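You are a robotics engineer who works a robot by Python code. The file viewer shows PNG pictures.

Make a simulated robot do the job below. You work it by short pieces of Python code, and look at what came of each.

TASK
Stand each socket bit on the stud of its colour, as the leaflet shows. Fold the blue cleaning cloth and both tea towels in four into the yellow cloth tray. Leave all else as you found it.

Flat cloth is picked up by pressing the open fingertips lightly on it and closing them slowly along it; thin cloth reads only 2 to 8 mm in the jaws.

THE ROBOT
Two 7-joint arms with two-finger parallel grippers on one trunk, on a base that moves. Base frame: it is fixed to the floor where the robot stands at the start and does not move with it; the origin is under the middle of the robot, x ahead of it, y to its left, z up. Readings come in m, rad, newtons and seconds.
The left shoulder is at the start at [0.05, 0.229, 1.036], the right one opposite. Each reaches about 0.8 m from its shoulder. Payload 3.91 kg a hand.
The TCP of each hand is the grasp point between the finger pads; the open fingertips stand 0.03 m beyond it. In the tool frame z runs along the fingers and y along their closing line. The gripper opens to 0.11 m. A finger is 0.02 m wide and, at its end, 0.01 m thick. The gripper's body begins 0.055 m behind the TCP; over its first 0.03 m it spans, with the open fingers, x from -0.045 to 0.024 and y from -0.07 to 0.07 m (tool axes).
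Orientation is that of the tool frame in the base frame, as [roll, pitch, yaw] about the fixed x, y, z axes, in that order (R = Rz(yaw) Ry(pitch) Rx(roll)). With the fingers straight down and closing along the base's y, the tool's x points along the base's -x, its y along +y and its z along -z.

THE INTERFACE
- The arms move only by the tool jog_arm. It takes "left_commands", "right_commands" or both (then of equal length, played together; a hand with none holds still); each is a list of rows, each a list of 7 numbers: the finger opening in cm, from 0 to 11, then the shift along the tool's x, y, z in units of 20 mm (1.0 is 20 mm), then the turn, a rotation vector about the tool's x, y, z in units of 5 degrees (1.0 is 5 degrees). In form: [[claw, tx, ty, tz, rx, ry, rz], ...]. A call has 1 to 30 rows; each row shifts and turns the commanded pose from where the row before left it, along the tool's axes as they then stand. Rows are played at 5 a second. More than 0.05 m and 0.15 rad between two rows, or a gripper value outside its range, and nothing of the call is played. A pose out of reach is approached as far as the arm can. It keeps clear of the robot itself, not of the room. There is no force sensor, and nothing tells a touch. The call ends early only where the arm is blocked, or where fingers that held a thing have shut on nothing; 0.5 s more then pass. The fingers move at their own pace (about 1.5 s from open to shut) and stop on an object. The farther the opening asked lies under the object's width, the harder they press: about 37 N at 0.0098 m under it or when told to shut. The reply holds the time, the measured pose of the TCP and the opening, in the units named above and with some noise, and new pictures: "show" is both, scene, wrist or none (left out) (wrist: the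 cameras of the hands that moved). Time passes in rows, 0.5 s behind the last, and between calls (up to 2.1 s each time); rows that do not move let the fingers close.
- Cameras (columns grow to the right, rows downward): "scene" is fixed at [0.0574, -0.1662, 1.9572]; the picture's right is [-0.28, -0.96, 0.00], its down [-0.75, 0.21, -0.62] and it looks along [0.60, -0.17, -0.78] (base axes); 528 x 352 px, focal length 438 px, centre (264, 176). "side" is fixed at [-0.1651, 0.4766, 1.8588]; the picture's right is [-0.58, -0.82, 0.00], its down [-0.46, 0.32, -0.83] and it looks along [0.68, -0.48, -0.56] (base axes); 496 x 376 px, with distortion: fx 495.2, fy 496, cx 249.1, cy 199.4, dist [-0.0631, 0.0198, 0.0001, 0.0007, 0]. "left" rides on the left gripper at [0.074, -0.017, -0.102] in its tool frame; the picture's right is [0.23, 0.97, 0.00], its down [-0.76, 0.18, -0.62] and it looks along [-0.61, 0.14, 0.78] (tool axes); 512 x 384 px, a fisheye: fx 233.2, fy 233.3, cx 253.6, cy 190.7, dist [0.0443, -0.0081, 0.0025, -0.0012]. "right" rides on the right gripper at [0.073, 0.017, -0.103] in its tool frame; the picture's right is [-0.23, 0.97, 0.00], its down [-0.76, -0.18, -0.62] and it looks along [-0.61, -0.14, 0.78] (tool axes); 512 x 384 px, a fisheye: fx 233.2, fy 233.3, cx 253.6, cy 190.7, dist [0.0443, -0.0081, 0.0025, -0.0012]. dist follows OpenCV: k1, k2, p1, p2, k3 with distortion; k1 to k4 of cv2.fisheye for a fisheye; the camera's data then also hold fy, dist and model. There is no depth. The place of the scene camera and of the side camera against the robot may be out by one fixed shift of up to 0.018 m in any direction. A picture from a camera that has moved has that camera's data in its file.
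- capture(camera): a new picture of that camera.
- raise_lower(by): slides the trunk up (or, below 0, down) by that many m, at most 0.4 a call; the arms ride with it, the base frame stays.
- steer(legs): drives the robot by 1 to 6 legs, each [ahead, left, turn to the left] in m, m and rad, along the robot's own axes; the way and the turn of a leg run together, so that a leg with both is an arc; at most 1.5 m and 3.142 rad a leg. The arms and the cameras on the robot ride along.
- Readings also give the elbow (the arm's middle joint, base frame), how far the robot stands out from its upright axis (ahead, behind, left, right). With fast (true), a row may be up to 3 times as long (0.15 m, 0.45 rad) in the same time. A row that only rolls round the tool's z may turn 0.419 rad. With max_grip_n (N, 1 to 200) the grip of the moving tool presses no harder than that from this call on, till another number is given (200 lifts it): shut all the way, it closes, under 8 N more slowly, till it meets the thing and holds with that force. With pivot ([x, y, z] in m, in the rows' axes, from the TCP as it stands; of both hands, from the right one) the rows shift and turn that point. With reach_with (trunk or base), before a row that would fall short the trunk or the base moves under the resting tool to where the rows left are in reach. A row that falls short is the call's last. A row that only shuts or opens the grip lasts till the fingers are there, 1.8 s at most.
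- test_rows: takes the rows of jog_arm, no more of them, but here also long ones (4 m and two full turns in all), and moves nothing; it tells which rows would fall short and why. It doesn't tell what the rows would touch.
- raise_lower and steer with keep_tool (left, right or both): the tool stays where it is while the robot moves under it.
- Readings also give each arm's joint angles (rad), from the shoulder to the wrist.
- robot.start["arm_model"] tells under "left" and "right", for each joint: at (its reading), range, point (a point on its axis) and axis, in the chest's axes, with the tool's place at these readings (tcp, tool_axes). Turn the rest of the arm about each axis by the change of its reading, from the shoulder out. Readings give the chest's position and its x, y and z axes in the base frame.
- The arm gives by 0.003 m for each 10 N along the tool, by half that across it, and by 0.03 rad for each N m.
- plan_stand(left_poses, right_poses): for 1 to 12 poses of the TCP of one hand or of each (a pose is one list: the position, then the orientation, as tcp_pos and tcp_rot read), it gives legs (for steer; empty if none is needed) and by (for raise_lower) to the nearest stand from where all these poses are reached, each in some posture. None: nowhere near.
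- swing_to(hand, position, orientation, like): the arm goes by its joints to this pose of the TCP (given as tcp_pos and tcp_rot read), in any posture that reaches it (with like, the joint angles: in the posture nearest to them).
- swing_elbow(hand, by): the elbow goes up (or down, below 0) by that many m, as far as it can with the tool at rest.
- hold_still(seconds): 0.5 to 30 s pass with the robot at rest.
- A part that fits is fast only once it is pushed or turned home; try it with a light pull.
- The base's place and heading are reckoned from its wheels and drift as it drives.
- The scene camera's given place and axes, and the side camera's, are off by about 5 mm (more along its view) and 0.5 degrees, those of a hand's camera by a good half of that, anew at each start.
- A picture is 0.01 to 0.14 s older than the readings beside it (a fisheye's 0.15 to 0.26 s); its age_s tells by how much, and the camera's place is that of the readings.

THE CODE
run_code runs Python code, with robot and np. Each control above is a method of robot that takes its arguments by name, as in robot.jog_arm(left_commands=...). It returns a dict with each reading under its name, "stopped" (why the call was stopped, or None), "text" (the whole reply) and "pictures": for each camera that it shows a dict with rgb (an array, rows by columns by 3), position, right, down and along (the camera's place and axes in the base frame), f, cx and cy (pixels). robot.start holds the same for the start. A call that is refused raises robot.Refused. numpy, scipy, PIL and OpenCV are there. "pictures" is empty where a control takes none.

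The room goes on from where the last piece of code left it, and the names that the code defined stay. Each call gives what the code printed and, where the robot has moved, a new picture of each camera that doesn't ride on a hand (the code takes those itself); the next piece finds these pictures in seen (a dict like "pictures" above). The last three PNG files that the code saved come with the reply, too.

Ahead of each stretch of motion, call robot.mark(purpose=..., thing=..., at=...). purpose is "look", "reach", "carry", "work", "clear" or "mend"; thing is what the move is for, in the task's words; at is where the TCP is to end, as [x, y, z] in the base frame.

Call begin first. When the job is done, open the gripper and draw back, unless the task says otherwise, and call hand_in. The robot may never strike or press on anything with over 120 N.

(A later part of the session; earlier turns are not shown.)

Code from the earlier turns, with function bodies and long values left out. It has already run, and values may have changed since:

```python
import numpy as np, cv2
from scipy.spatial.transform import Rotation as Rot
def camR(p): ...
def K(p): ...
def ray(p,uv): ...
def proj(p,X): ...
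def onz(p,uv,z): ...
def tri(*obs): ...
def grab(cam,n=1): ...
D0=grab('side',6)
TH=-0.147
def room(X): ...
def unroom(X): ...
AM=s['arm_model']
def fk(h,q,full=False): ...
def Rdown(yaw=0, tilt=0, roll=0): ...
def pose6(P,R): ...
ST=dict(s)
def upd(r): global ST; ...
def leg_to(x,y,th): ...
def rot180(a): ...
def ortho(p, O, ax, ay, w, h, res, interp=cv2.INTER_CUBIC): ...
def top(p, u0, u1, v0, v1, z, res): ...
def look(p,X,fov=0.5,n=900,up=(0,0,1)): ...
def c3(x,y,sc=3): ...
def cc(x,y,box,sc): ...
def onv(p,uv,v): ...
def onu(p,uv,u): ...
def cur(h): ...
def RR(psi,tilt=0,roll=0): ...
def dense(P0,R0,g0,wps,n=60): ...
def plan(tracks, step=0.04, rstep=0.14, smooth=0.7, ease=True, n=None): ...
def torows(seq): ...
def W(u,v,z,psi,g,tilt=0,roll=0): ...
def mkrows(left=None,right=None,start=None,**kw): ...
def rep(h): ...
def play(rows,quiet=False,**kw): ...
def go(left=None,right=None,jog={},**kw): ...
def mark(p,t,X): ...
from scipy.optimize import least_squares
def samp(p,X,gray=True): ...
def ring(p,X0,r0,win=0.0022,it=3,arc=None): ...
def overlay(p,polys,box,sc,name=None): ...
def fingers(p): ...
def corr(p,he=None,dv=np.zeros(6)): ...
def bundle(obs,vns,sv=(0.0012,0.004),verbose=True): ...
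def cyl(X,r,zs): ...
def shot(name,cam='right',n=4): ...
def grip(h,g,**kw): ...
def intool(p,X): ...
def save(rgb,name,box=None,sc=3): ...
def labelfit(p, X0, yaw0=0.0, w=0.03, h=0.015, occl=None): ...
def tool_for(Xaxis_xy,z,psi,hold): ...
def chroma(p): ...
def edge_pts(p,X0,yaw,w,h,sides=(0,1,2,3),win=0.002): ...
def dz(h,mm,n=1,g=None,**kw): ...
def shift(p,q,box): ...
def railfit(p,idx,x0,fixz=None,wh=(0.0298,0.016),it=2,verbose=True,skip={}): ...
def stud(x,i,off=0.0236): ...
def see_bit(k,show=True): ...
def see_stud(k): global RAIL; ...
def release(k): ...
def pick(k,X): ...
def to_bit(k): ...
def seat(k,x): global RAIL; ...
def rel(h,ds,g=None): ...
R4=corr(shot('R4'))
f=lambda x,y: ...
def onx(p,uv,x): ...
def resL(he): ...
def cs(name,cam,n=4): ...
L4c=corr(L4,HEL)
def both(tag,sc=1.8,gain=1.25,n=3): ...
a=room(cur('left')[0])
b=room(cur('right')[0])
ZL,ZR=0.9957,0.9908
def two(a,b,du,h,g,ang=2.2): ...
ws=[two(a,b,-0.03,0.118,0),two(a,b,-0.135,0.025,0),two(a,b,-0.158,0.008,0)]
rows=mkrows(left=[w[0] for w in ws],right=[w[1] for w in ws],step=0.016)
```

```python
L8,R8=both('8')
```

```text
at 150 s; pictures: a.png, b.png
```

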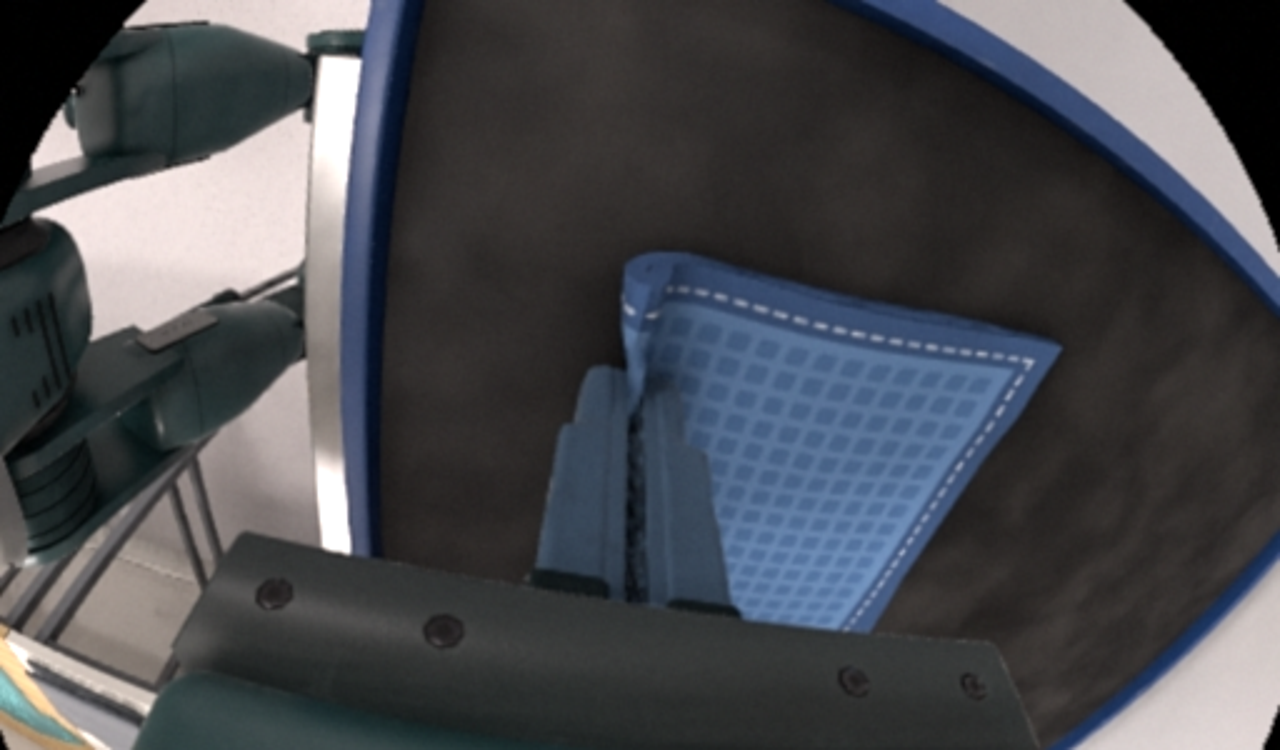

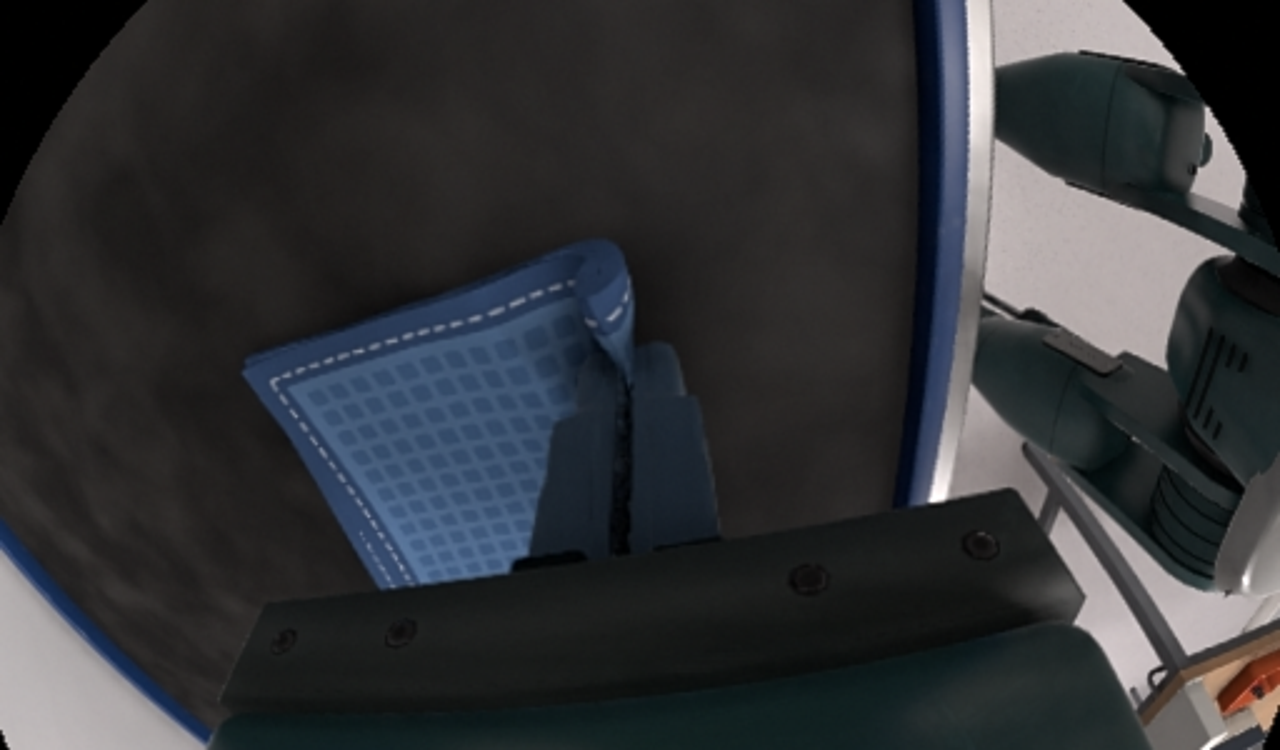

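```python
def RB(psi,beta,yaw=0): return Rot.from_euler('z',TH+np.radians(yaw)).as_matrix()@Rot.from_euler('y',-np.radians(beta)).as_matrix()@Rdown(np.radians(psi))
def WB(u,v,z,psi,beta,g,yaw=0): return (unroom([u,v,z]),RB(psi,beta,yaw),g)
a=room(cur('left')[0]);b=room(cur('right')[0])
mark('clear','blue cleaning cloth',[b[0]-0.022,b[1],1.03])
ws=[two(a,b,-0.008,0.009,0.02),two(a,b,-0.022,0.012,0.04),two(a,b,-0.024,0.045,0.04)]
r1=mkrows(left=[w[0] for w in ws],right=[w[1] for w in ws],step=0.011,smooth=0.3)
st={'left':ws[-1][0],'right':ws[-1][1]}
r2=mkrows(left=[WB(1.10,0.27,1.14,185,25,0.04),WB(1.19,0.31,1.20,90,90,0.04)],right=[W(1.07,0.0,1.06,-225,0.045),W(1.10,0.062,1.04,-178,0.05)],start=st)
print(len(r1['left_commands']),len(r2['left_commands']))
t={k:r1[k][::1]+r2[k] for k in r1}
r2c=mkrows(left=[WB(1.10,0.27,1.14,185,25,0.04),WB(1.19,0.31,1.20,90,90,0.04)],right=[W(1.07,0.0,1.06,-225,0.045),W(1.10,0.062,1.04,-178,0.05)],start=st,n=14)
print(robot.test_rows(**{k:r1[k]+r2c[k] for k in r1})['text'])
```

```text
7 27
left hand would fall short: row 20, 21 (row 20: joint 3, 5 at its end (1 is at the shoulder); short by 0.016 m and 0.297 rad; another posture of the arm reaches the last pose; with reach_with the robot looks for a place from which the rows are in reach)
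at 150 s; pictures: scene, side
```

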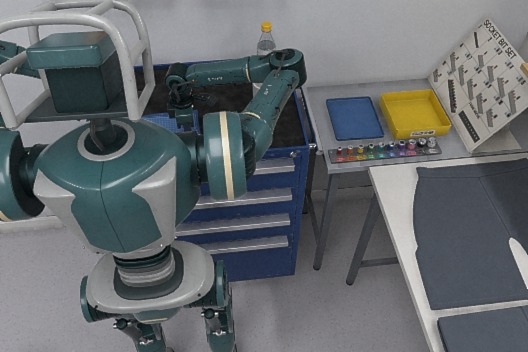

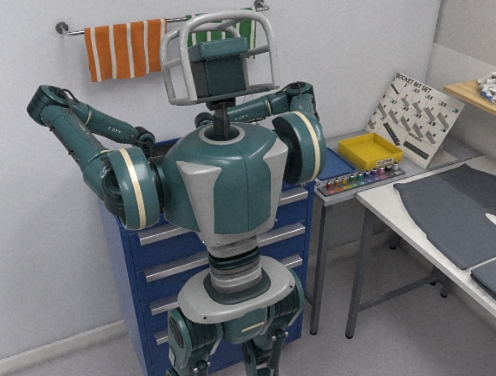

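```python
def ik(h,P,R,q0,chest,it=80,qpref=None):
    # chest=(u,v,z,heading deg in room axes)
    Rc=Rot.from_euler('z',TH+np.radians(chest[3])).as_matrix();Pl=Rc.T@(P-unroom(chest[:3]));Rl=Rc.T@R
    lo,hi=np.array(AM[h]['range']).T;q=np.array(q0,float)
    for _ in range(it):
        p,T,pts,axs=fk(h,q,True);e=np.r_[Pl-p,Rot.from_matrix(Rl@T.T).as_rotvec()*0.2]
        if np.linalg.norm(e)<2e-4: break
        J=np.vstack([np.cross(axs,p-pts).T,axs.T*0.2]);w=np.clip(np.minimum(q-lo,hi-q)/0.4,0.02,1);Jw=J*w
        dq=w*(Jw.T@np.linalg.solve(Jw@Jw.T+1e-4*np.eye(6),e));q=np.clip(q+dq*min(1,0.3/(abs(dq).max()+1e-9)),lo,hi)
    return q,np.linalg.norm(e),room(Rc@pts[3]+unroom(chest[:3])),np.minimum(q-lo,hi-q).min()
def track(h,wps,q0,chest,start=None,show=True):
    seq=plan({h:(*(start or (*cur(h),0)),wps)},step=0.03,rstep=0.15,smooth=0,ease=False)[h];q=np.array(q0);worst=0;mm=9
    for P,R,g in seq:
        q,e,el,m=ik(h,P,R,q,chest);worst=max(worst,e);mm=min(mm,m)
    if show: print(h,'err %.4f margin %.2f'%(worst,mm),q.round(2),'elb',el.round(2))
    return q
# side camera against the arm's frame
pts=[([1.0293,0.2059,0.962],(137.5,210)),([1.3106,0.2231,0.962],(111.5,170)),([1.0422,-0.0765,0.962],(219.5,186)),([1.3201,-0.062,0.962],(186,151)),([1.4158,0.276,0.974],(89.5,157)),([1.292,-0.749,0.848],(338.5,141.5)),([1.095,-0.93,0.848],(402.5,151.5)),([1.288,-0.93,0.848],(374,133))]
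def adj(p,d):
    q=dict(p);q['position']=p['position']+d[:3];Rc=Rot.from_rotvec(d[3:]).as_matrix()@camR(p);q['right'],q['down'],q['along']=Rc.T;return q
fs=least_squares(lambda d:np.r_[np.concatenate([proj(adj(D0,d),unroom(X))-uv for X,uv in pts])/1.0,d[:3]/0.02,d[3:]/0.01],np.zeros(6),x_scale=1e-2);DS=fs.x;print(DS,fs.fun.round(1))
D0c=adj(D0,DS)
print(*[(room(X),e) for X,e in [tri((L4c,f(1124,473)),(D0c,c3(274,246))),tri((L4c,f(1181,537)),(D0c,c3(268,208))),tri((R4,f(124,765)),(D0c,c3(501,215)))]],sep='\n')
for u in(1.35,1.37):
    for n_,uv in {'rail L':(225,98),'o TL':(252,86),'o TR':(500,55),'o BL':(274,246),'o BR':(501,215),'g TL':(556,46),'g TR':(771,22),'g BL':(566,201),'g BR':(765,177)}.items(): print(u,n_,onu(D0c,c3(*uv),u))
save(D0['rgb'],'a.png',(45,0,280,95),6)
```

```text
[-0.0075  0.004  -0.0047  0.0092  0.002   0.0037] [ 0.5  0.2 -0.5 -0.1  0.  -0.4 -0.  -0.4 -0.2  0.3  1.  -0.1 -0.1  0.4 -0.7  0.2 -0.4  0.2 -0.2  0.9  0.2  0.4]
(array([1.3445, 0.23  , 1.2768]), [array([-0.1,  0.2]), array([-0.1,  0. ])])
(array([1.3482, 0.2293, 1.3162]), [array([0.1, 1.9]), array([-0.3,  0.5])])
(array([ 1.3477, -0.0263,  1.263 ]), [array([-1. ,  1.1]), array([0. , 0.7])])
1.35 rail L [1.35   0.2503 1.4366]
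1.35 o TL [1.35   0.2216 1.4446]
1.35 o TR [ 1.35   -0.0435  1.4413]
1.35 o BL [1.35   0.229  1.2749]
1.35 o BR [ 1.35   -0.0271  1.2646]
1.35 g TL [ 1.35  -0.108  1.443]
1.35 g TR [ 1.35   -0.3733  1.4387]
1.35 g BL [ 1.35   -0.1065  1.2677]
1.35 g BR [ 1.35   -0.3655  1.2552]
1.37 rail L [1.37   0.2478 1.4313]
1.37 o TL [1.37   0.2187 1.4394]
1.37 o TR [ 1.37   -0.0497  1.4362]
1.37 o BL [1.37   0.2262 1.2676]
1.37 o BR [ 1.37   -0.0331  1.2571]
1.37 g TL [ 1.37   -0.115   1.4378]
1.37 g TR [ 1.37   -0.3837  1.4335]
1.37 g BL [ 1.37   -0.1135  1.2603]
1.37 g BR [ 1.37   -0.3758  1.2477]
at 150 s; pictures: a.png
```

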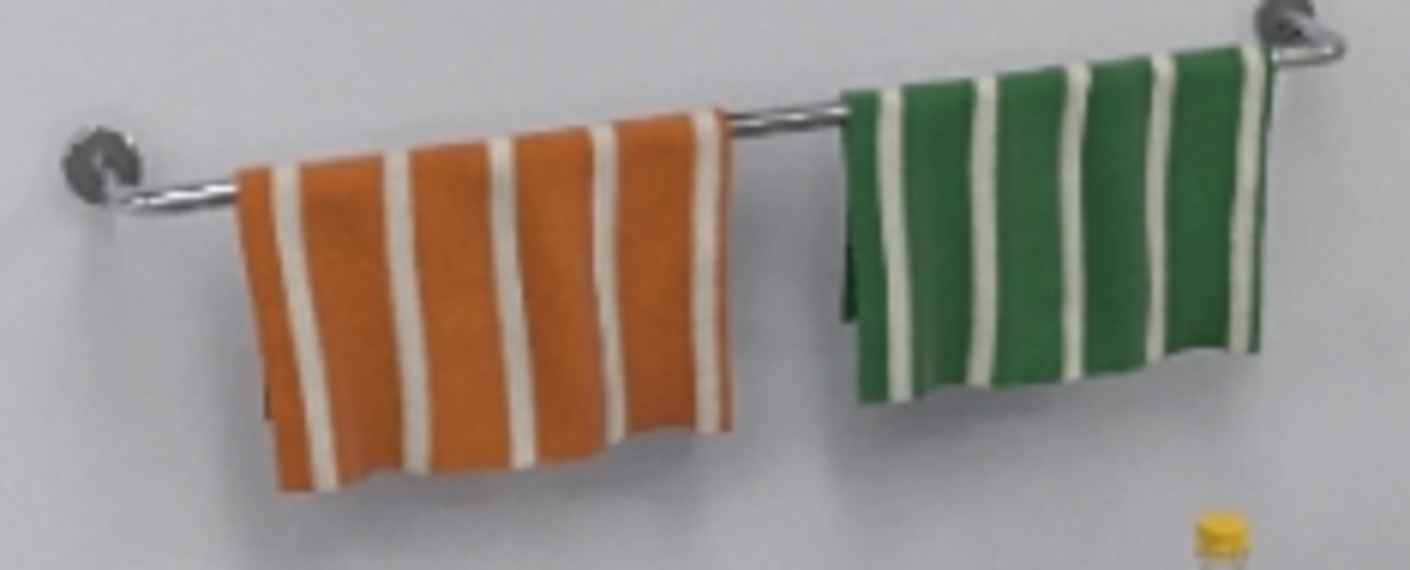

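```python
ch=(0.645,0.075,1.255,0)
for psi in(272,90):
  for beta in(70,90,105):
    for yaw in(0,-15):
      print('--',psi,beta,yaw)
      st=(unroom([1.05,0.17,1.05]),RB(272,0),0)
      w=[WB(1.12,0.22,1.2,(272+psi)/2,10,0),WB(1.2,0.22,1.38,psi,45,0,yaw),WB(1.28,0.19,1.433,psi,beta,0,yaw),WB(1.335,0.19,1.433,psi,beta,0,yaw)]
      q=track('left',w,ST['left_joint angles'],ch,st)
```

```text
-- 272 70 0
left err 0.0001 margin 0.12 [ 2.29  0.3  -2.01  1.15 -1.85  0.87  2.67] elb [0.93 0.38 1.45]
-- 272 70 -15
left err 0.0001 margin 0.12 [ 2.21  0.42 -1.86  1.17 -1.71  0.72  2.31] elb [0.93 0.41 1.42]
-- 272 90 0
left err 0.0001 margin 0.02 [ 2.01  0.44 -1.67  1.37 -2.65  0.95  2.98] elb [0.96 0.42 1.38]
-- 272 90 -15
left err 0.0001 margin 0.07 [ 2.08  0.54 -1.78  1.39 -2.52  0.59  2.93] elb [0.94 0.45 1.38]
-- 272 105 0
left err 0.0292 margin 0.00 [ 1.92  0.46 -1.58  1.4  -2.86  0.93  3.  ] elb [0.96 0.43 1.35]
-- 272 105 -15
left err 0.0166 margin 0.00 [ 1.16  0.05 -0.24  1.43 -2.86  0.71  1.69] elb [0.99 0.32 1.15]
-- 90 70 0
left err 0.0001 margin 0.12 [ 2.16  0.34 -1.76  1.15 -2.02  0.99 -0.57] elb [0.95 0.39 1.42]
-- 90 70 -15
left err 0.0001 margin 0.12 [ 2.09  0.44 -1.63  1.17 -1.86  0.84 -0.9 ] elb [0.95 0.42 1.4 ]
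-- 90 90 0
left err 0.0001 margin 0.12 [ 2.12  0.42 -1.84  1.37 -2.59  0.9  -0.09] elb [0.95 0.41 1.4 ]
-- 90 90 -15
left err 0.0001 margin 0.12 [ 2.    0.55 -1.66  1.39 -2.52  0.63 -0.34] elb [0.95 0.45 1.37]
-- 90 105 0
left err 0.0005 margin 0.00 [ 2.43  0.15 -2.56  1.42 -2.86  0.86  0.82] elb [0.91 0.34 1.48]
-- 90 105 -15
left err 0.0155 margin 0.00 [ 1.16  0.05 -0.24  1.43 -2.86  0.71 -1.49] elb [0.99 0.32 1.15]
at 150 s; pictures: none, as the robot has not moved
```

```python
for psi in(272,90):
  for beta in(70,90,105):
      w=[WB(1.05,0.17,1.05,272,0,0),WB(1.12,0.22,1.2,(272+psi)/2,10,0),WB(1.2,0.22,1.38,psi,45,0),WB(1.28,0.19,1.433,psi,beta,0),WB(1.335,0.19,1.433,psi,beta,0)]
      print(psi,beta,robot.test_rows(**mkrows(left=w,n=20,smooth=0,ease=False))['text'])
```

```text
272 70 every row is in reach
272 90 every row is in reach
272 105 left hand would fall short: row 18, 19 (row 18: joint 5, 7 at its end (1 is at the shoulder); short by 0.006 m and 0.07 rad; another posture of the arm reaches the last pose; with reach_with the robot looks for a place from which the rows are in reach)
90 70 every row is in reach
90 90 every row is in reach
90 105 left hand would fall short: row 20 (row 20: joint 3, 5 at its end (1 is at the shoulder); short by 0.011 m and 0.017 rad; another posture of the arm reaches the last pose; with reach_with the robot looks for a place from which the rows are in reach)
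at 150 s; pictures: scene, side
```

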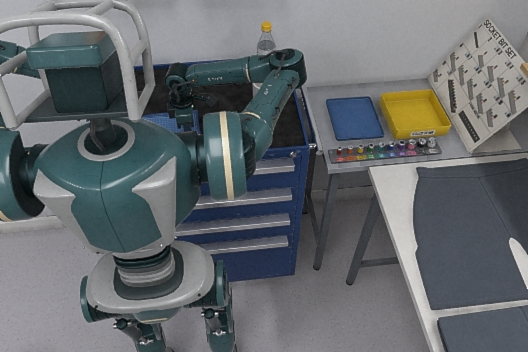

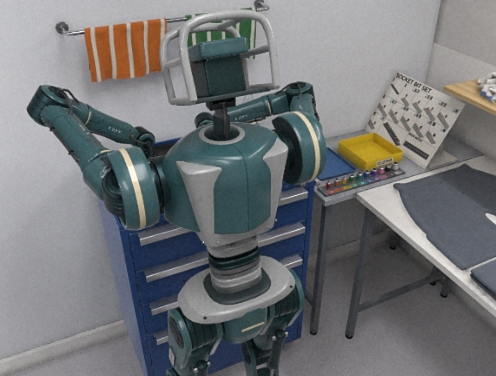

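```python
r2=mkrows(left=[WB(1.07,0.24,1.15,271,8,0.04),WB(1.14,0.27,1.38,270,50,0.04)],right=[W(1.07,0.0,1.06,-235,0.045),W(1.10,0.062,1.04,-178,0.05)],start=st)
rows={k:r1[k]+r2[k] for k in r1};print(len(rows['left_commands']))
tx=robot.test_rows(**rows)['text'];print(tx)
if tx.startswith('every'):
    play(r1,quiet=True)
    mark('reach','blue cleaning cloth',[1.10,0.062,0.992]);r=play(r2)
```

```text
Traceback (most recent call last):
  File "code89", line 1, in <module>
    r2=mkrows(left=[WB(1.07,0.24,1.15,271,8,0.04),WB(1.14,0.27,1.38,270,50,0.04)],right=[W(1.07,0.0,1.06,-235,0.045),W(1.10,0.062,1.04,-178,0.05)],start=st)
  File "code12", line 45, in mkrows
    if w is not None: tr[h]=((*cur(h),GAP[h]) if not start or h not in start else start[h])+(w,)
                                                              ^^^^^^^^^^^^^^
ValueError: The truth value of an array with more than one element is ambiguous. Use a.any() or a.all()
at 150 s; pictures: none, as the robot has not moved
```

```python
L9,R9=both('9');save(L9['rgb']*1.1,'a.png',None,2.5)
```

```text
at 150 s; pictures: b.png, a.png
```

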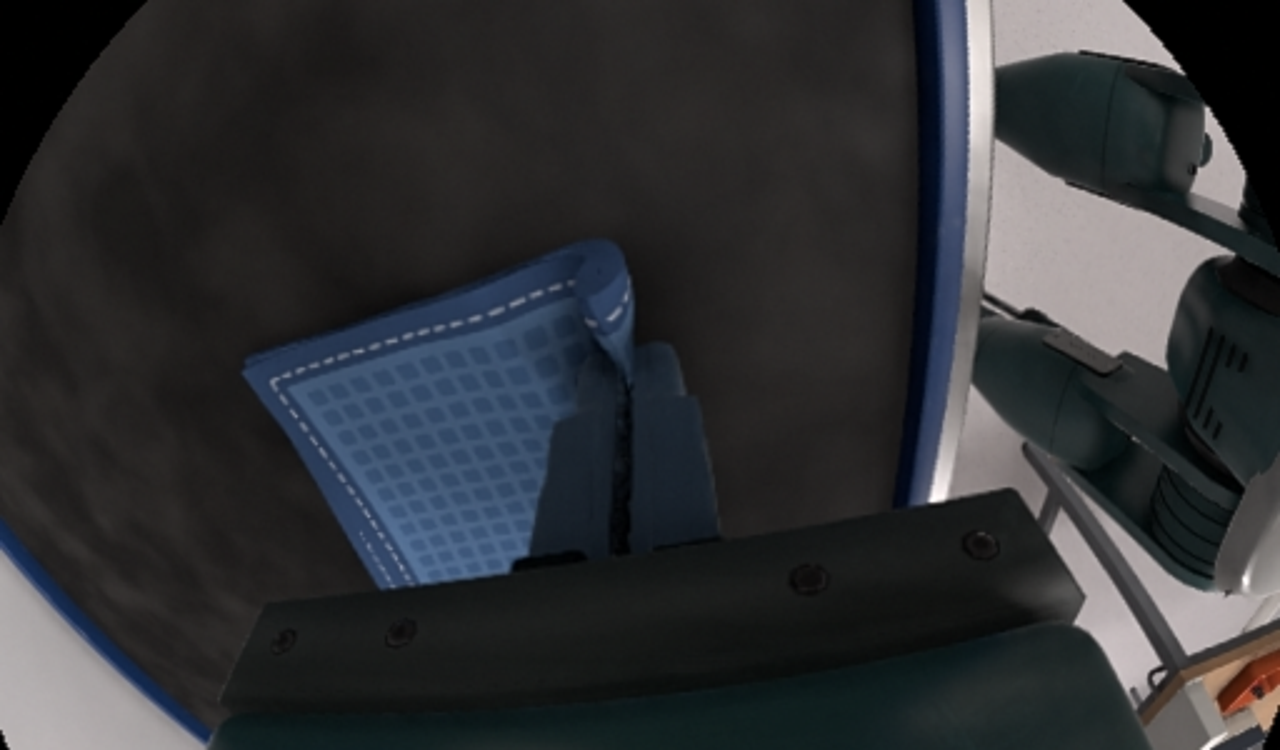

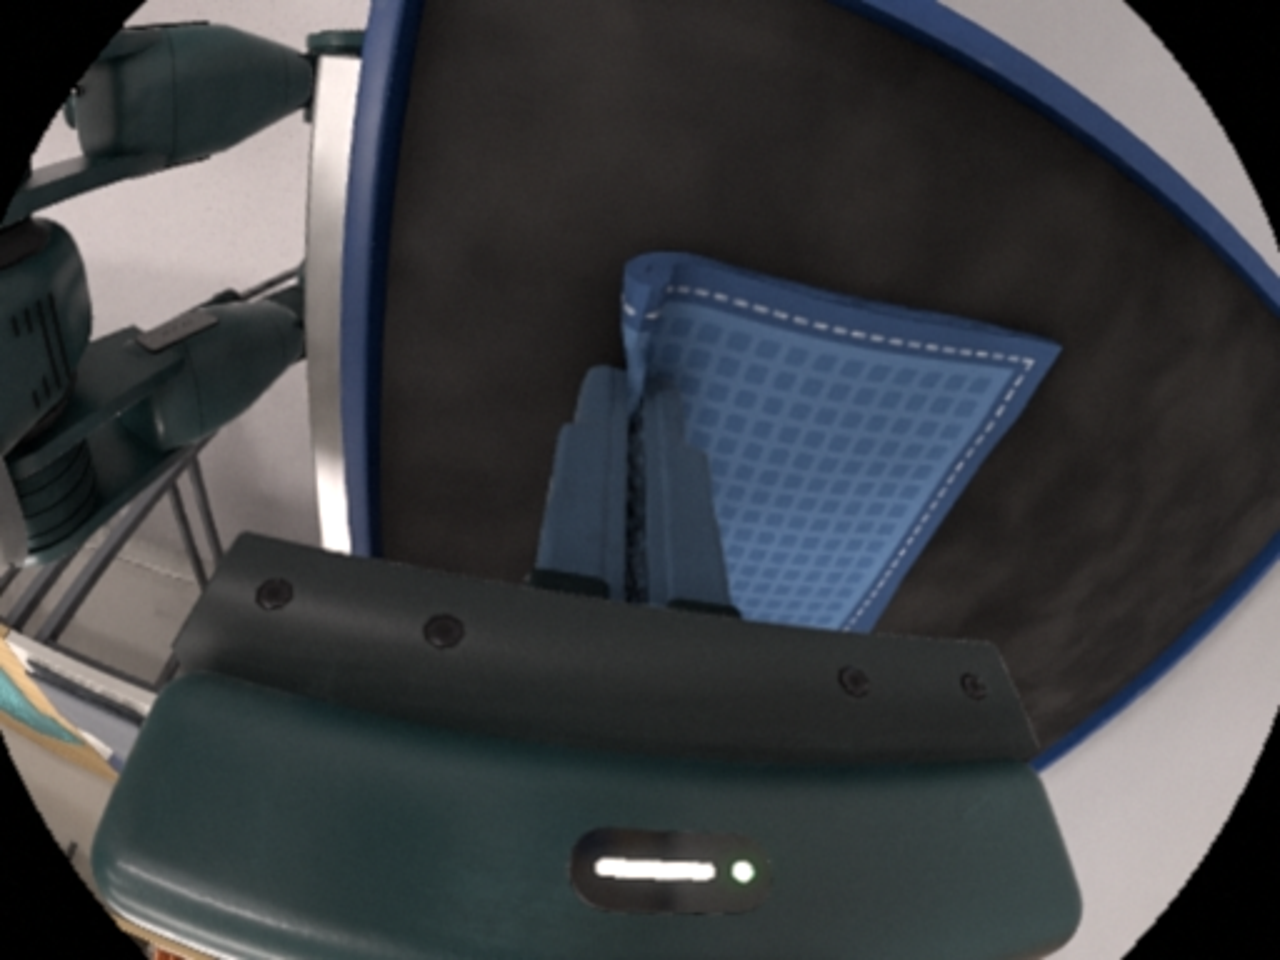

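```python
def release2(park_left,hover_right):
    a=room(cur('left')[0]);b=room(cur('right')[0])
    ws=[two(a,b,-0.008,0.009,0.02),two(a,b,-0.022,0.012,0.04),two(a,b,-0.024,0.045,0.04)]
    r1=mkrows(left=[w[0] for w in ws],right=[w[1] for w in ws],step=0.011,smooth=0.3)
    r2=mkrows(left=park_left,right=hover_right,start={'left':ws[-1][0],'right':ws[-1][1]})
    rows={k:r1[k]+r2[k] for k in r1};print(len(rows['left_commands']))
    tx=robot.test_rows(**rows)['text'];print(tx)
    if tx.startswith('every'): play(rows)
mark('clear','blue cleaning cloth',[1.10,0.062,1.04])
release2([WB(1.07,0.24,1.15,271,8,0.04),WB(1.14,0.27,1.38,270,50,0.04)],[W(1.07,0.0,1.06,-235,0.045),W(1.10,0.062,1.04,-178,0.05)])
```

```text
20
every row is in reach
left [1.1388 0.2714 1.3803] psi -89.8 tilt -0.11 roll 50.00 gap 0.0403 q [2.651, 0.799, -2.065, 1.895, -1.539, 1.201, 2.623] elb [0.81 0.5  1.45] chest z 1.2556
right [1.0992 0.0626 1.04  ] psi -178.1 tilt -0.29 roll 0.09 gap 0.049 q [1.611, 0.244, -1.702, 1.557, -1.536, 1.45, 1.278] elb [ 1.   -0.22  1.26] chest z 1.2556
at 155 s; pictures: scene, side
```

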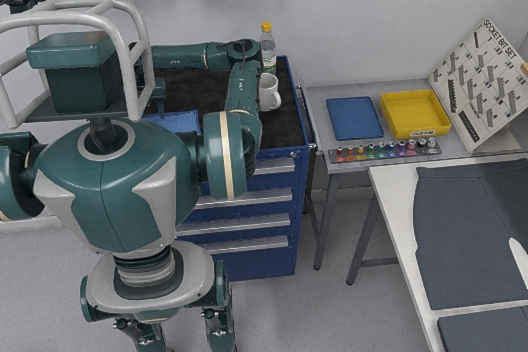

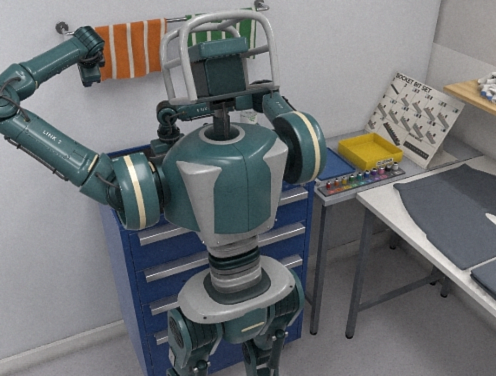

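```python
L9,R9=both('9');save(L9['rgb']*1.1,'a.png',None,2.5)
```

```text
at 155 s; pictures: b.png, a.png
```

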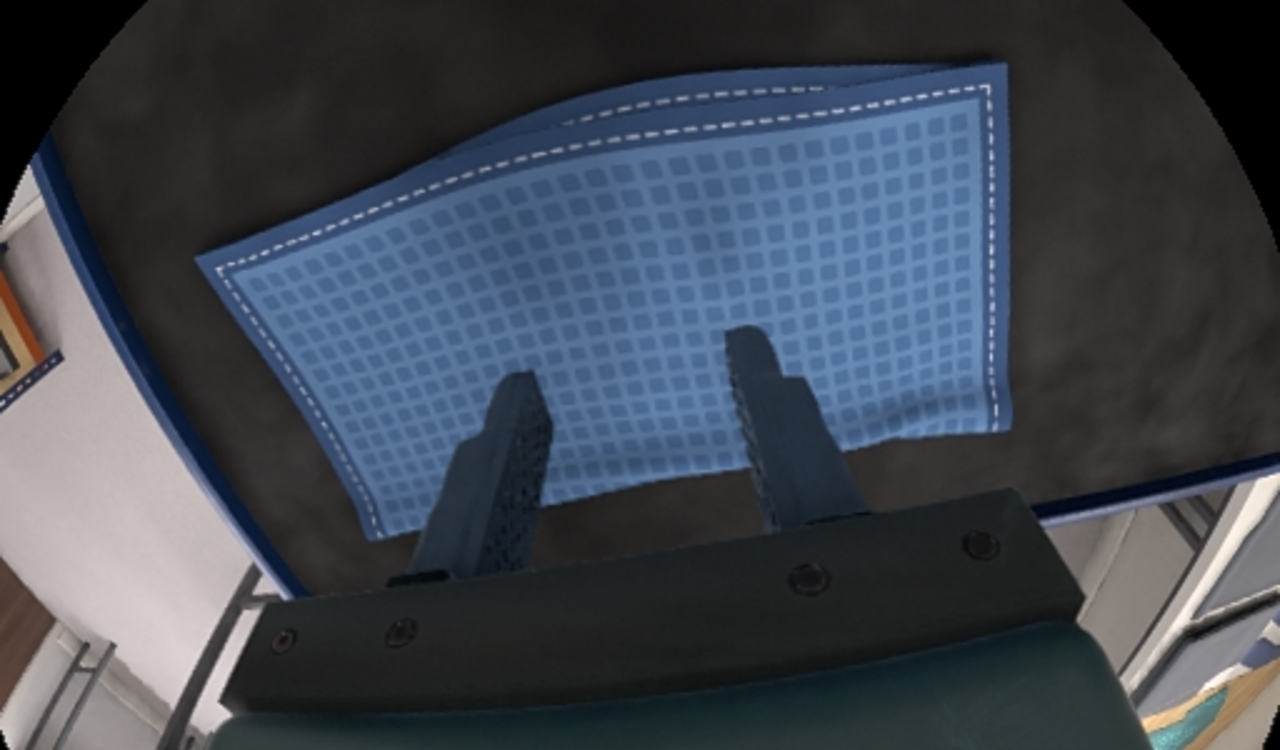

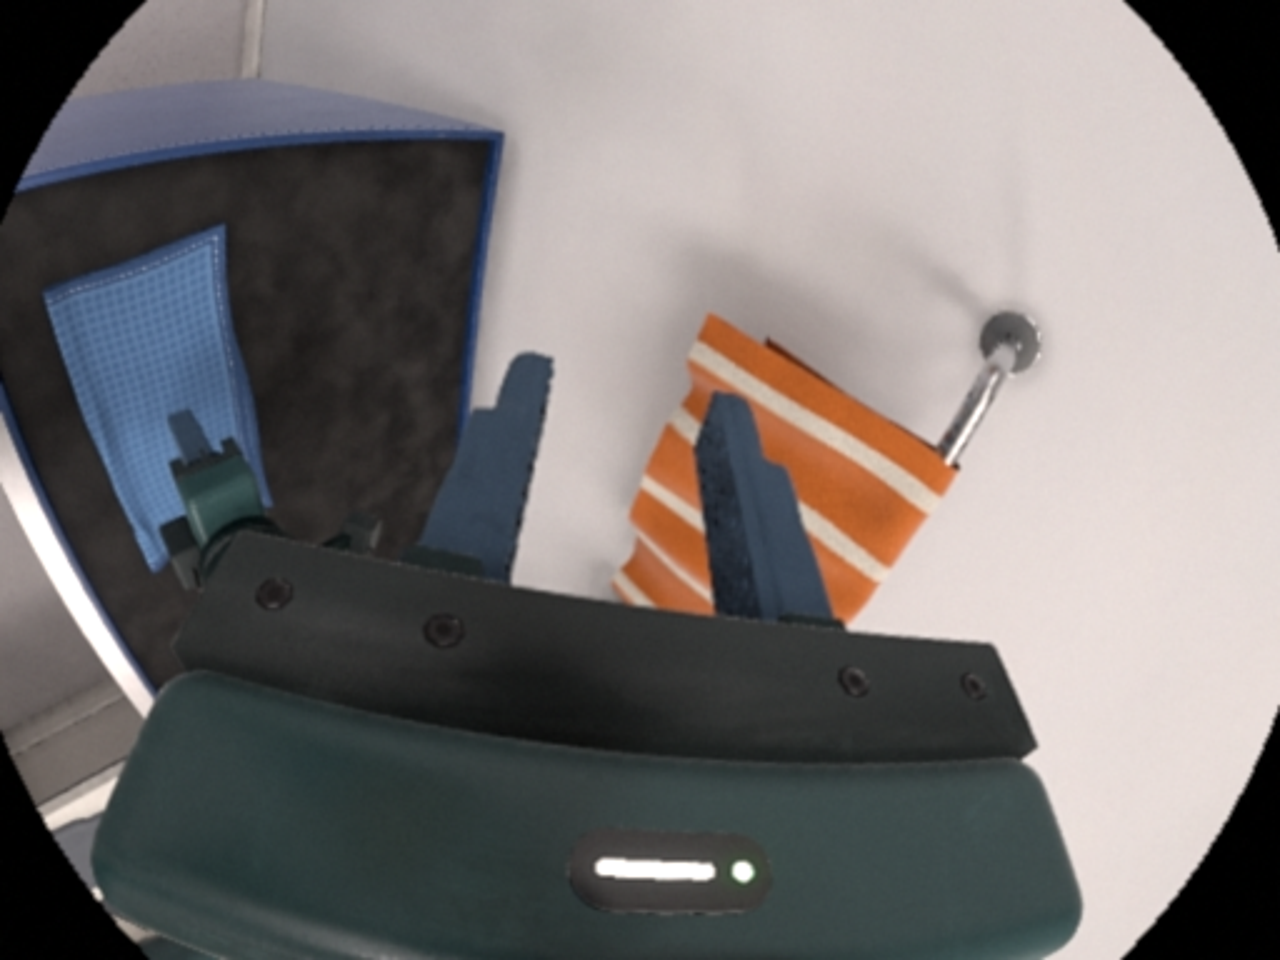

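```python
cs4=room(onz(R9,[f(195,258),f(1007,63),f(1011,430),f(370,541)],0.966));print(cs4)
def centre(cs4):
    # corners: far-left, far-right, near-right, near-left
    mL=(cs4[0]+cs4[3])/2;mR=(cs4[1]+cs4[2])/2;d=mR-mL;return (mL+mR)/2,np.degrees(np.arctan2(d[0],-d[1])),np.linalg.norm(d)
c,ang,Lg=centre(cs4);print(c,ang,Lg)
mark('reach','blue cleaning cloth',[c[0],c[1],0.992])
go(right=[W(c[0],c[1],1.008,-180+ang,0.05),W(c[0],c[1],0.990,-180+ang,0.05)],step=0.012)
def pinch(hands,g0,n=12,dz=None):
    gs=list(np.linspace(g0*100,0,n+1)[1:])+[0,0]
    return play({h+'_commands':[[float(g),0,0,(0.002 if i%2 else -0.002)+((dz or {}).get(h,0)/20 if i==0 else 0),0,0,0] for i,g in enumerate(gs)] for h in hands})
d=ST['right_tcp_pos'][2]-0.990;print('press mm',d*1000)
if d>0.0008:
    mark('work','blue cleaning cloth',[c[0],c[1],0.992]);r=pinch(['right'],0.05,dz={'right':min(0,2.5-d*1000)})
```

```text
[[ 1.1642  0.2096  0.966 ]
 [ 1.1704 -0.0667  0.966 ]
 [ 1.0301 -0.0826  0.966 ]
 [ 1.0226  0.2001  0.966 ]]
[1.0968 0.0651 0.966 ] 1.410081104623843 0.27958165740763435
right [1.0958 0.0662 0.9914] psi -178.7 tilt 0.17 roll 0.09 gap 0.049 q [1.529, 0.223, -1.752, 1.527, -1.6, 1.382, 1.292] elb [ 1.   -0.21  1.24] chest z 1.2557
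press mm 1.3999999999999568
right [1.0961 0.0663 0.9916] psi -178.6 tilt 0.11 roll -0.09 gap 0.0034 q [1.529, 0.225, -1.751, 1.529, -1.604, 1.379, 1.292] elb [ 1.   -0.21  1.24] chest z 1.2556
at 176 s; pictures: scene, side
```

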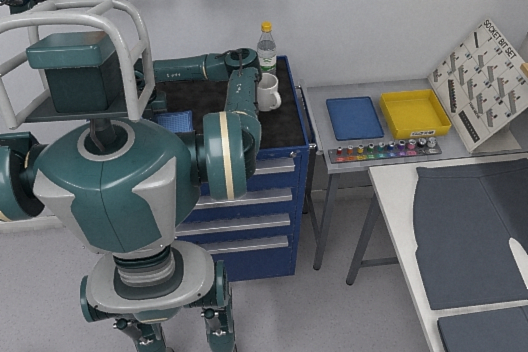

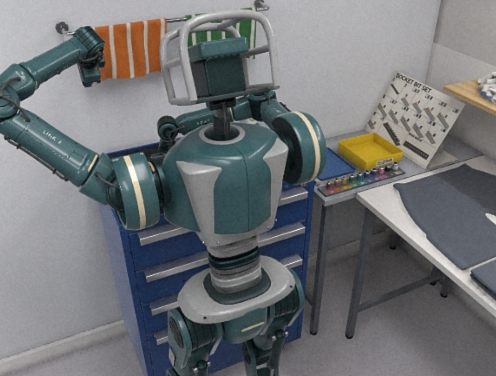

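```python
L10,R10=both('10');rep('right');save(L10['rgb']*1.2,'a.png',(0,70,140,250),6)
```

```text
right [1.0968 0.0654 0.9916] psi -178.6 tilt 0.03 roll -0.11 gap 0.0034 q [1.529, 0.225, -1.751, 1.529, -1.604, 1.379, 1.292] elb [ 1.   -0.21  1.24] chest z 1.2556
at 176 s; pictures: b.png, a.png
```

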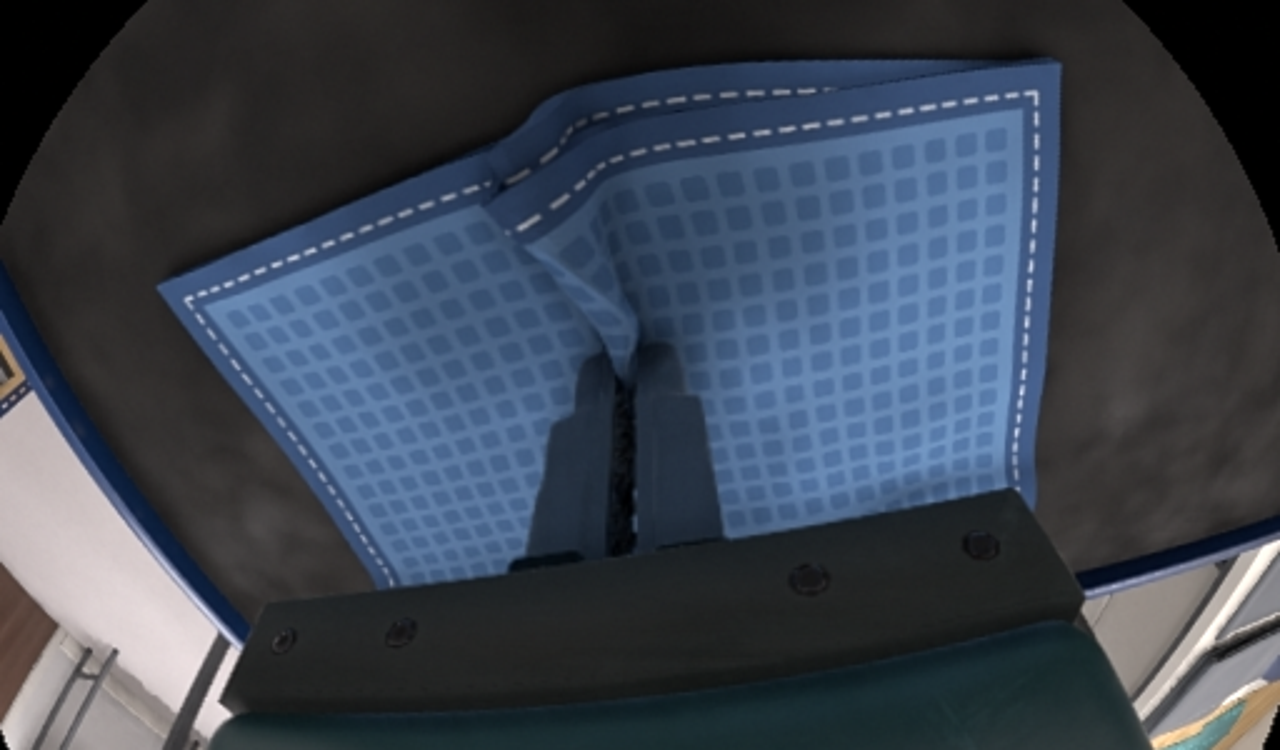

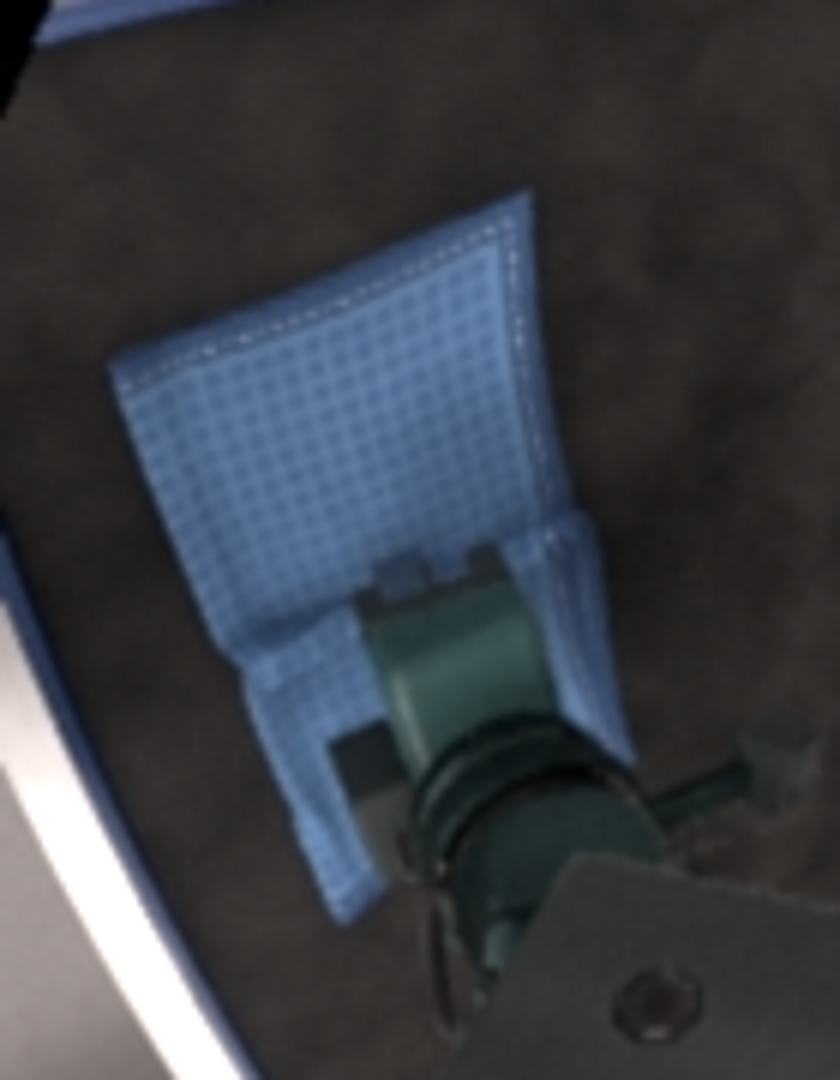

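```python
b=room(cur('right')[0])
mark('carry','blue cleaning cloth',[1.07,-0.03,1.26])
go(right=[W(b[0],b[1],1.13,-179,0),W(1.07,-0.03,1.26,-180,0)],step=0.022)
```

```text
right [ 1.0707 -0.0289  1.2595] psi -179.7 tilt 0.23 roll 0.21 gap 0.0034 q [2.021, 0.497, -1.532, 1.648, -1.148, 1.789, 1.204] elb [ 0.95 -0.29  1.38] chest z 1.2543
at 179 s; pictures: scene, side
```

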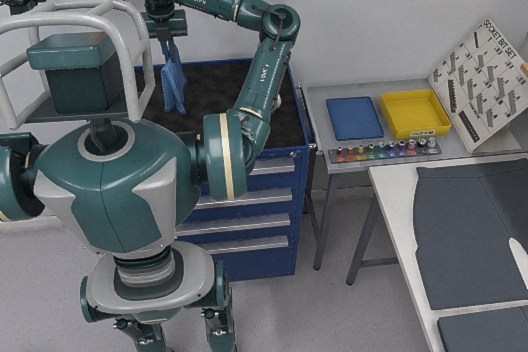

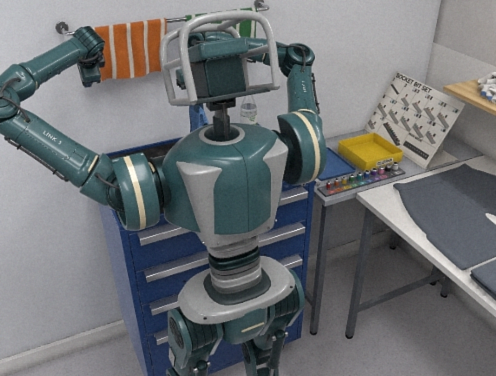

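```python
L11,R11=both('11');save(L11['rgb']*1.2,'a.png',None,2.5);save(seen['scene']['rgb'],'c.png',(120,0,260,160),5)
```

```text
at 180 s; pictures: b.png, a.png, c.png
```

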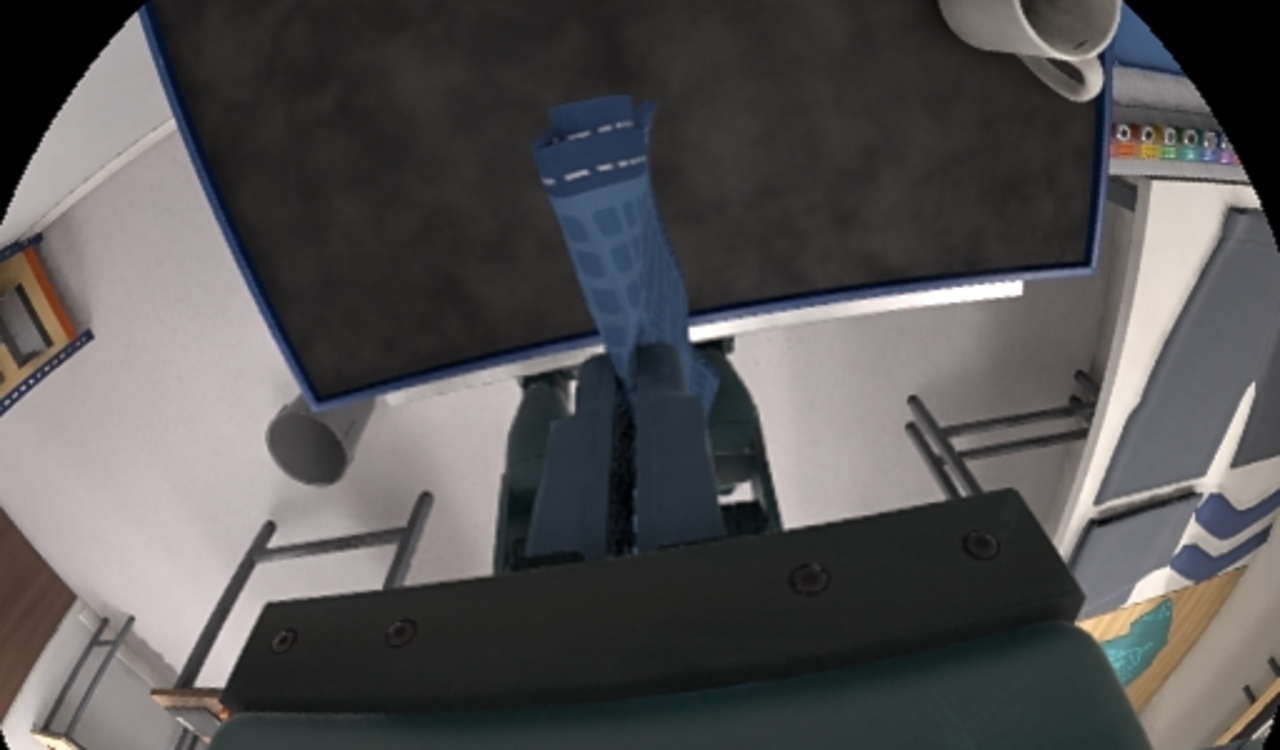

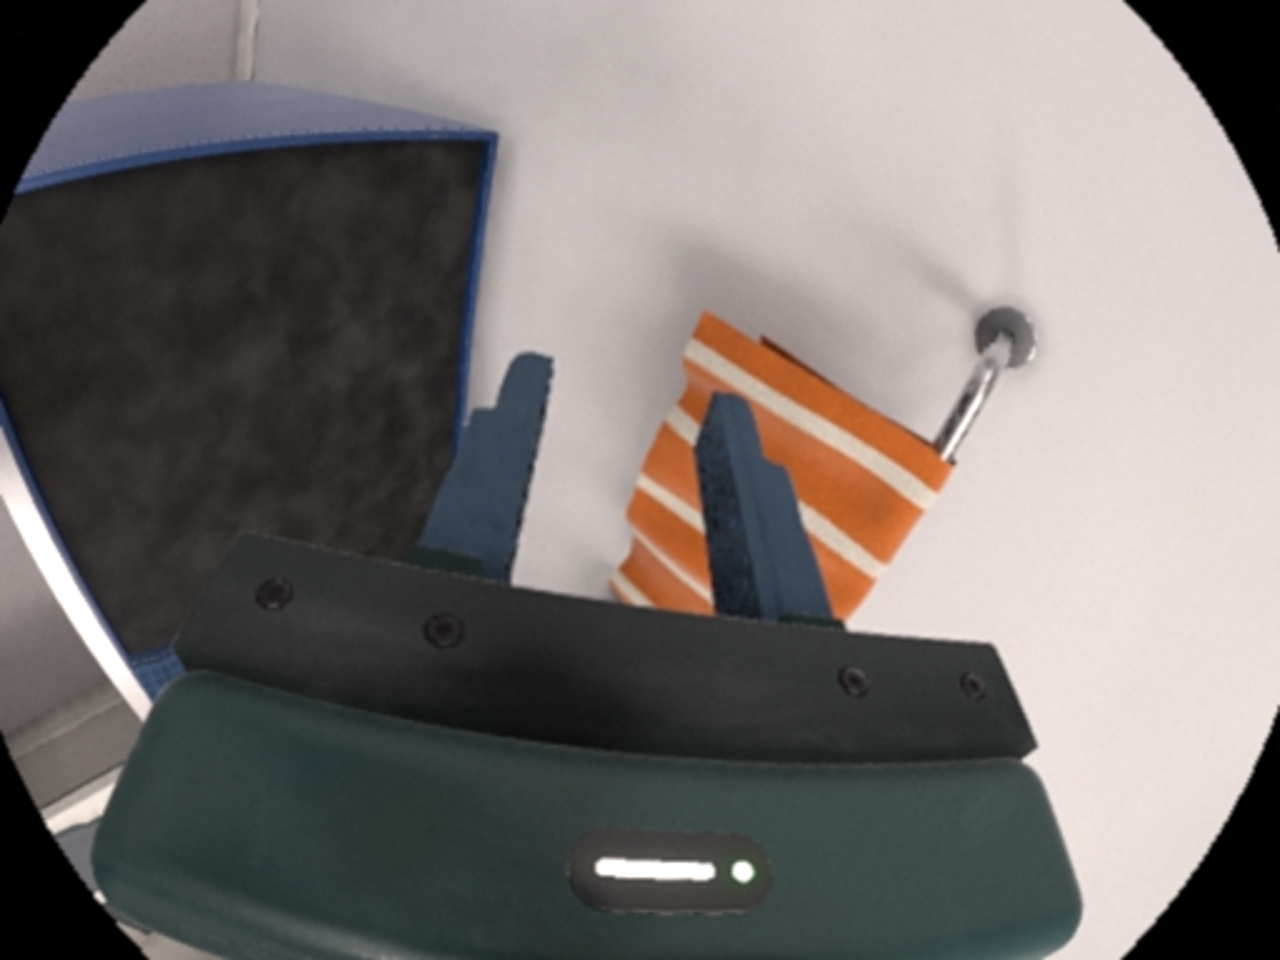

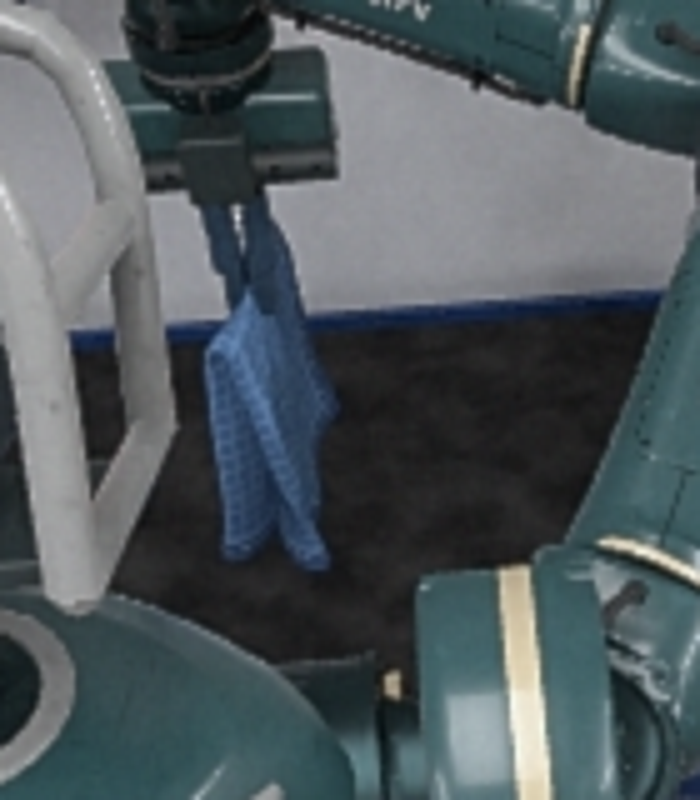

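```python
def drive(u,v,hd=0):
    tg=unroom([u,v,0]);r=upd(robot.steer(legs=[leg_to(tg[0],tg[1],TH+hd)]))
    x,y,t=ST['robot x, y, heading'];print('base',room([x,y,0])[:2],np.degrees(t-TH),'chest',room(ST['chest position']));rep('left');rep('right')
mark('carry','blue cleaning cloth',[1.193,-0.885,1.02])
drive(0.705,-0.345)
rows=mkrows(right=[W(1.17,-0.68,1.17,-180,0),W(1.193,-0.885,1.02,-180,0)],step=0.035)
tx=robot.test_rows(**rows)['text'];print(tx)
if tx.startswith('every'): play(rows)
```

```text
STOPPED stopped in leg 1: the robot was blocked; the commanded pose is now the measured one
base [ 0.6609 -0.0543] 0.2864788975654119 chest [ 0.6632 -0.0572  1.2541]
left [1.1567 0.1503 1.3799] psi -89.9 tilt -0.11 roll 50.00 gap 0.0403 q [2.651, 0.799, -2.063, 1.894, -1.538, 1.203, 2.621] elb [0.83 0.38 1.45] chest z 1.2541
right [ 1.0875 -0.1498  1.2588] psi -179.8 tilt 0.23 roll 0.32 gap 0.0034 q [2.019, 0.497, -1.532, 1.649, -1.148, 1.789, 1.206] elb [ 0.97 -0.41  1.38] chest z 1.2541
right hand would fall short: row 17, 18, 19, 20, 21, 22, 23, 24 (row 17: the arm is stretched; short by 0.026 m and 0.0 rad; no clear posture reaches the last pose from here; it does with the base 0.0 m ahead and -0.3 to the left; with reach_with the robot looks for a place from which the rows are in reach)
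at 188 s; pictures: scene, side
```

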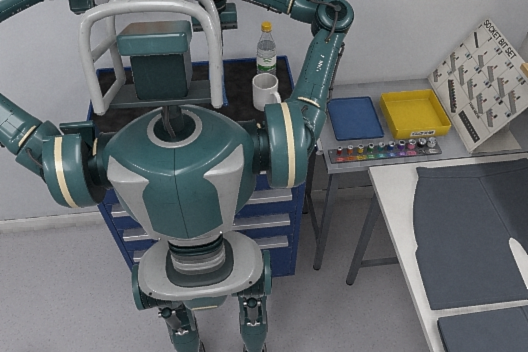

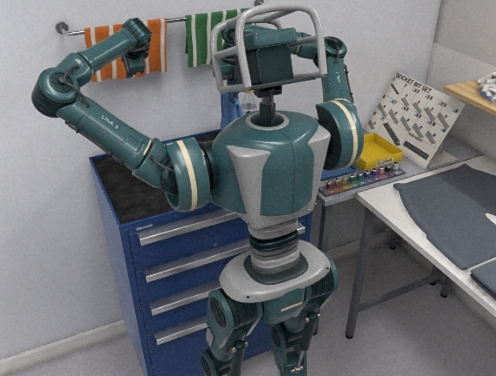

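```python
L12,R12=both('12');save(L12['rgb']*1.1,'a.png',None,2.5);S12=grab('scene',3);save(S12['rgb'],'c.png',(360,40,480,170),8)
```

```text
at 190 s; pictures: b.png, a.png, c.png
```

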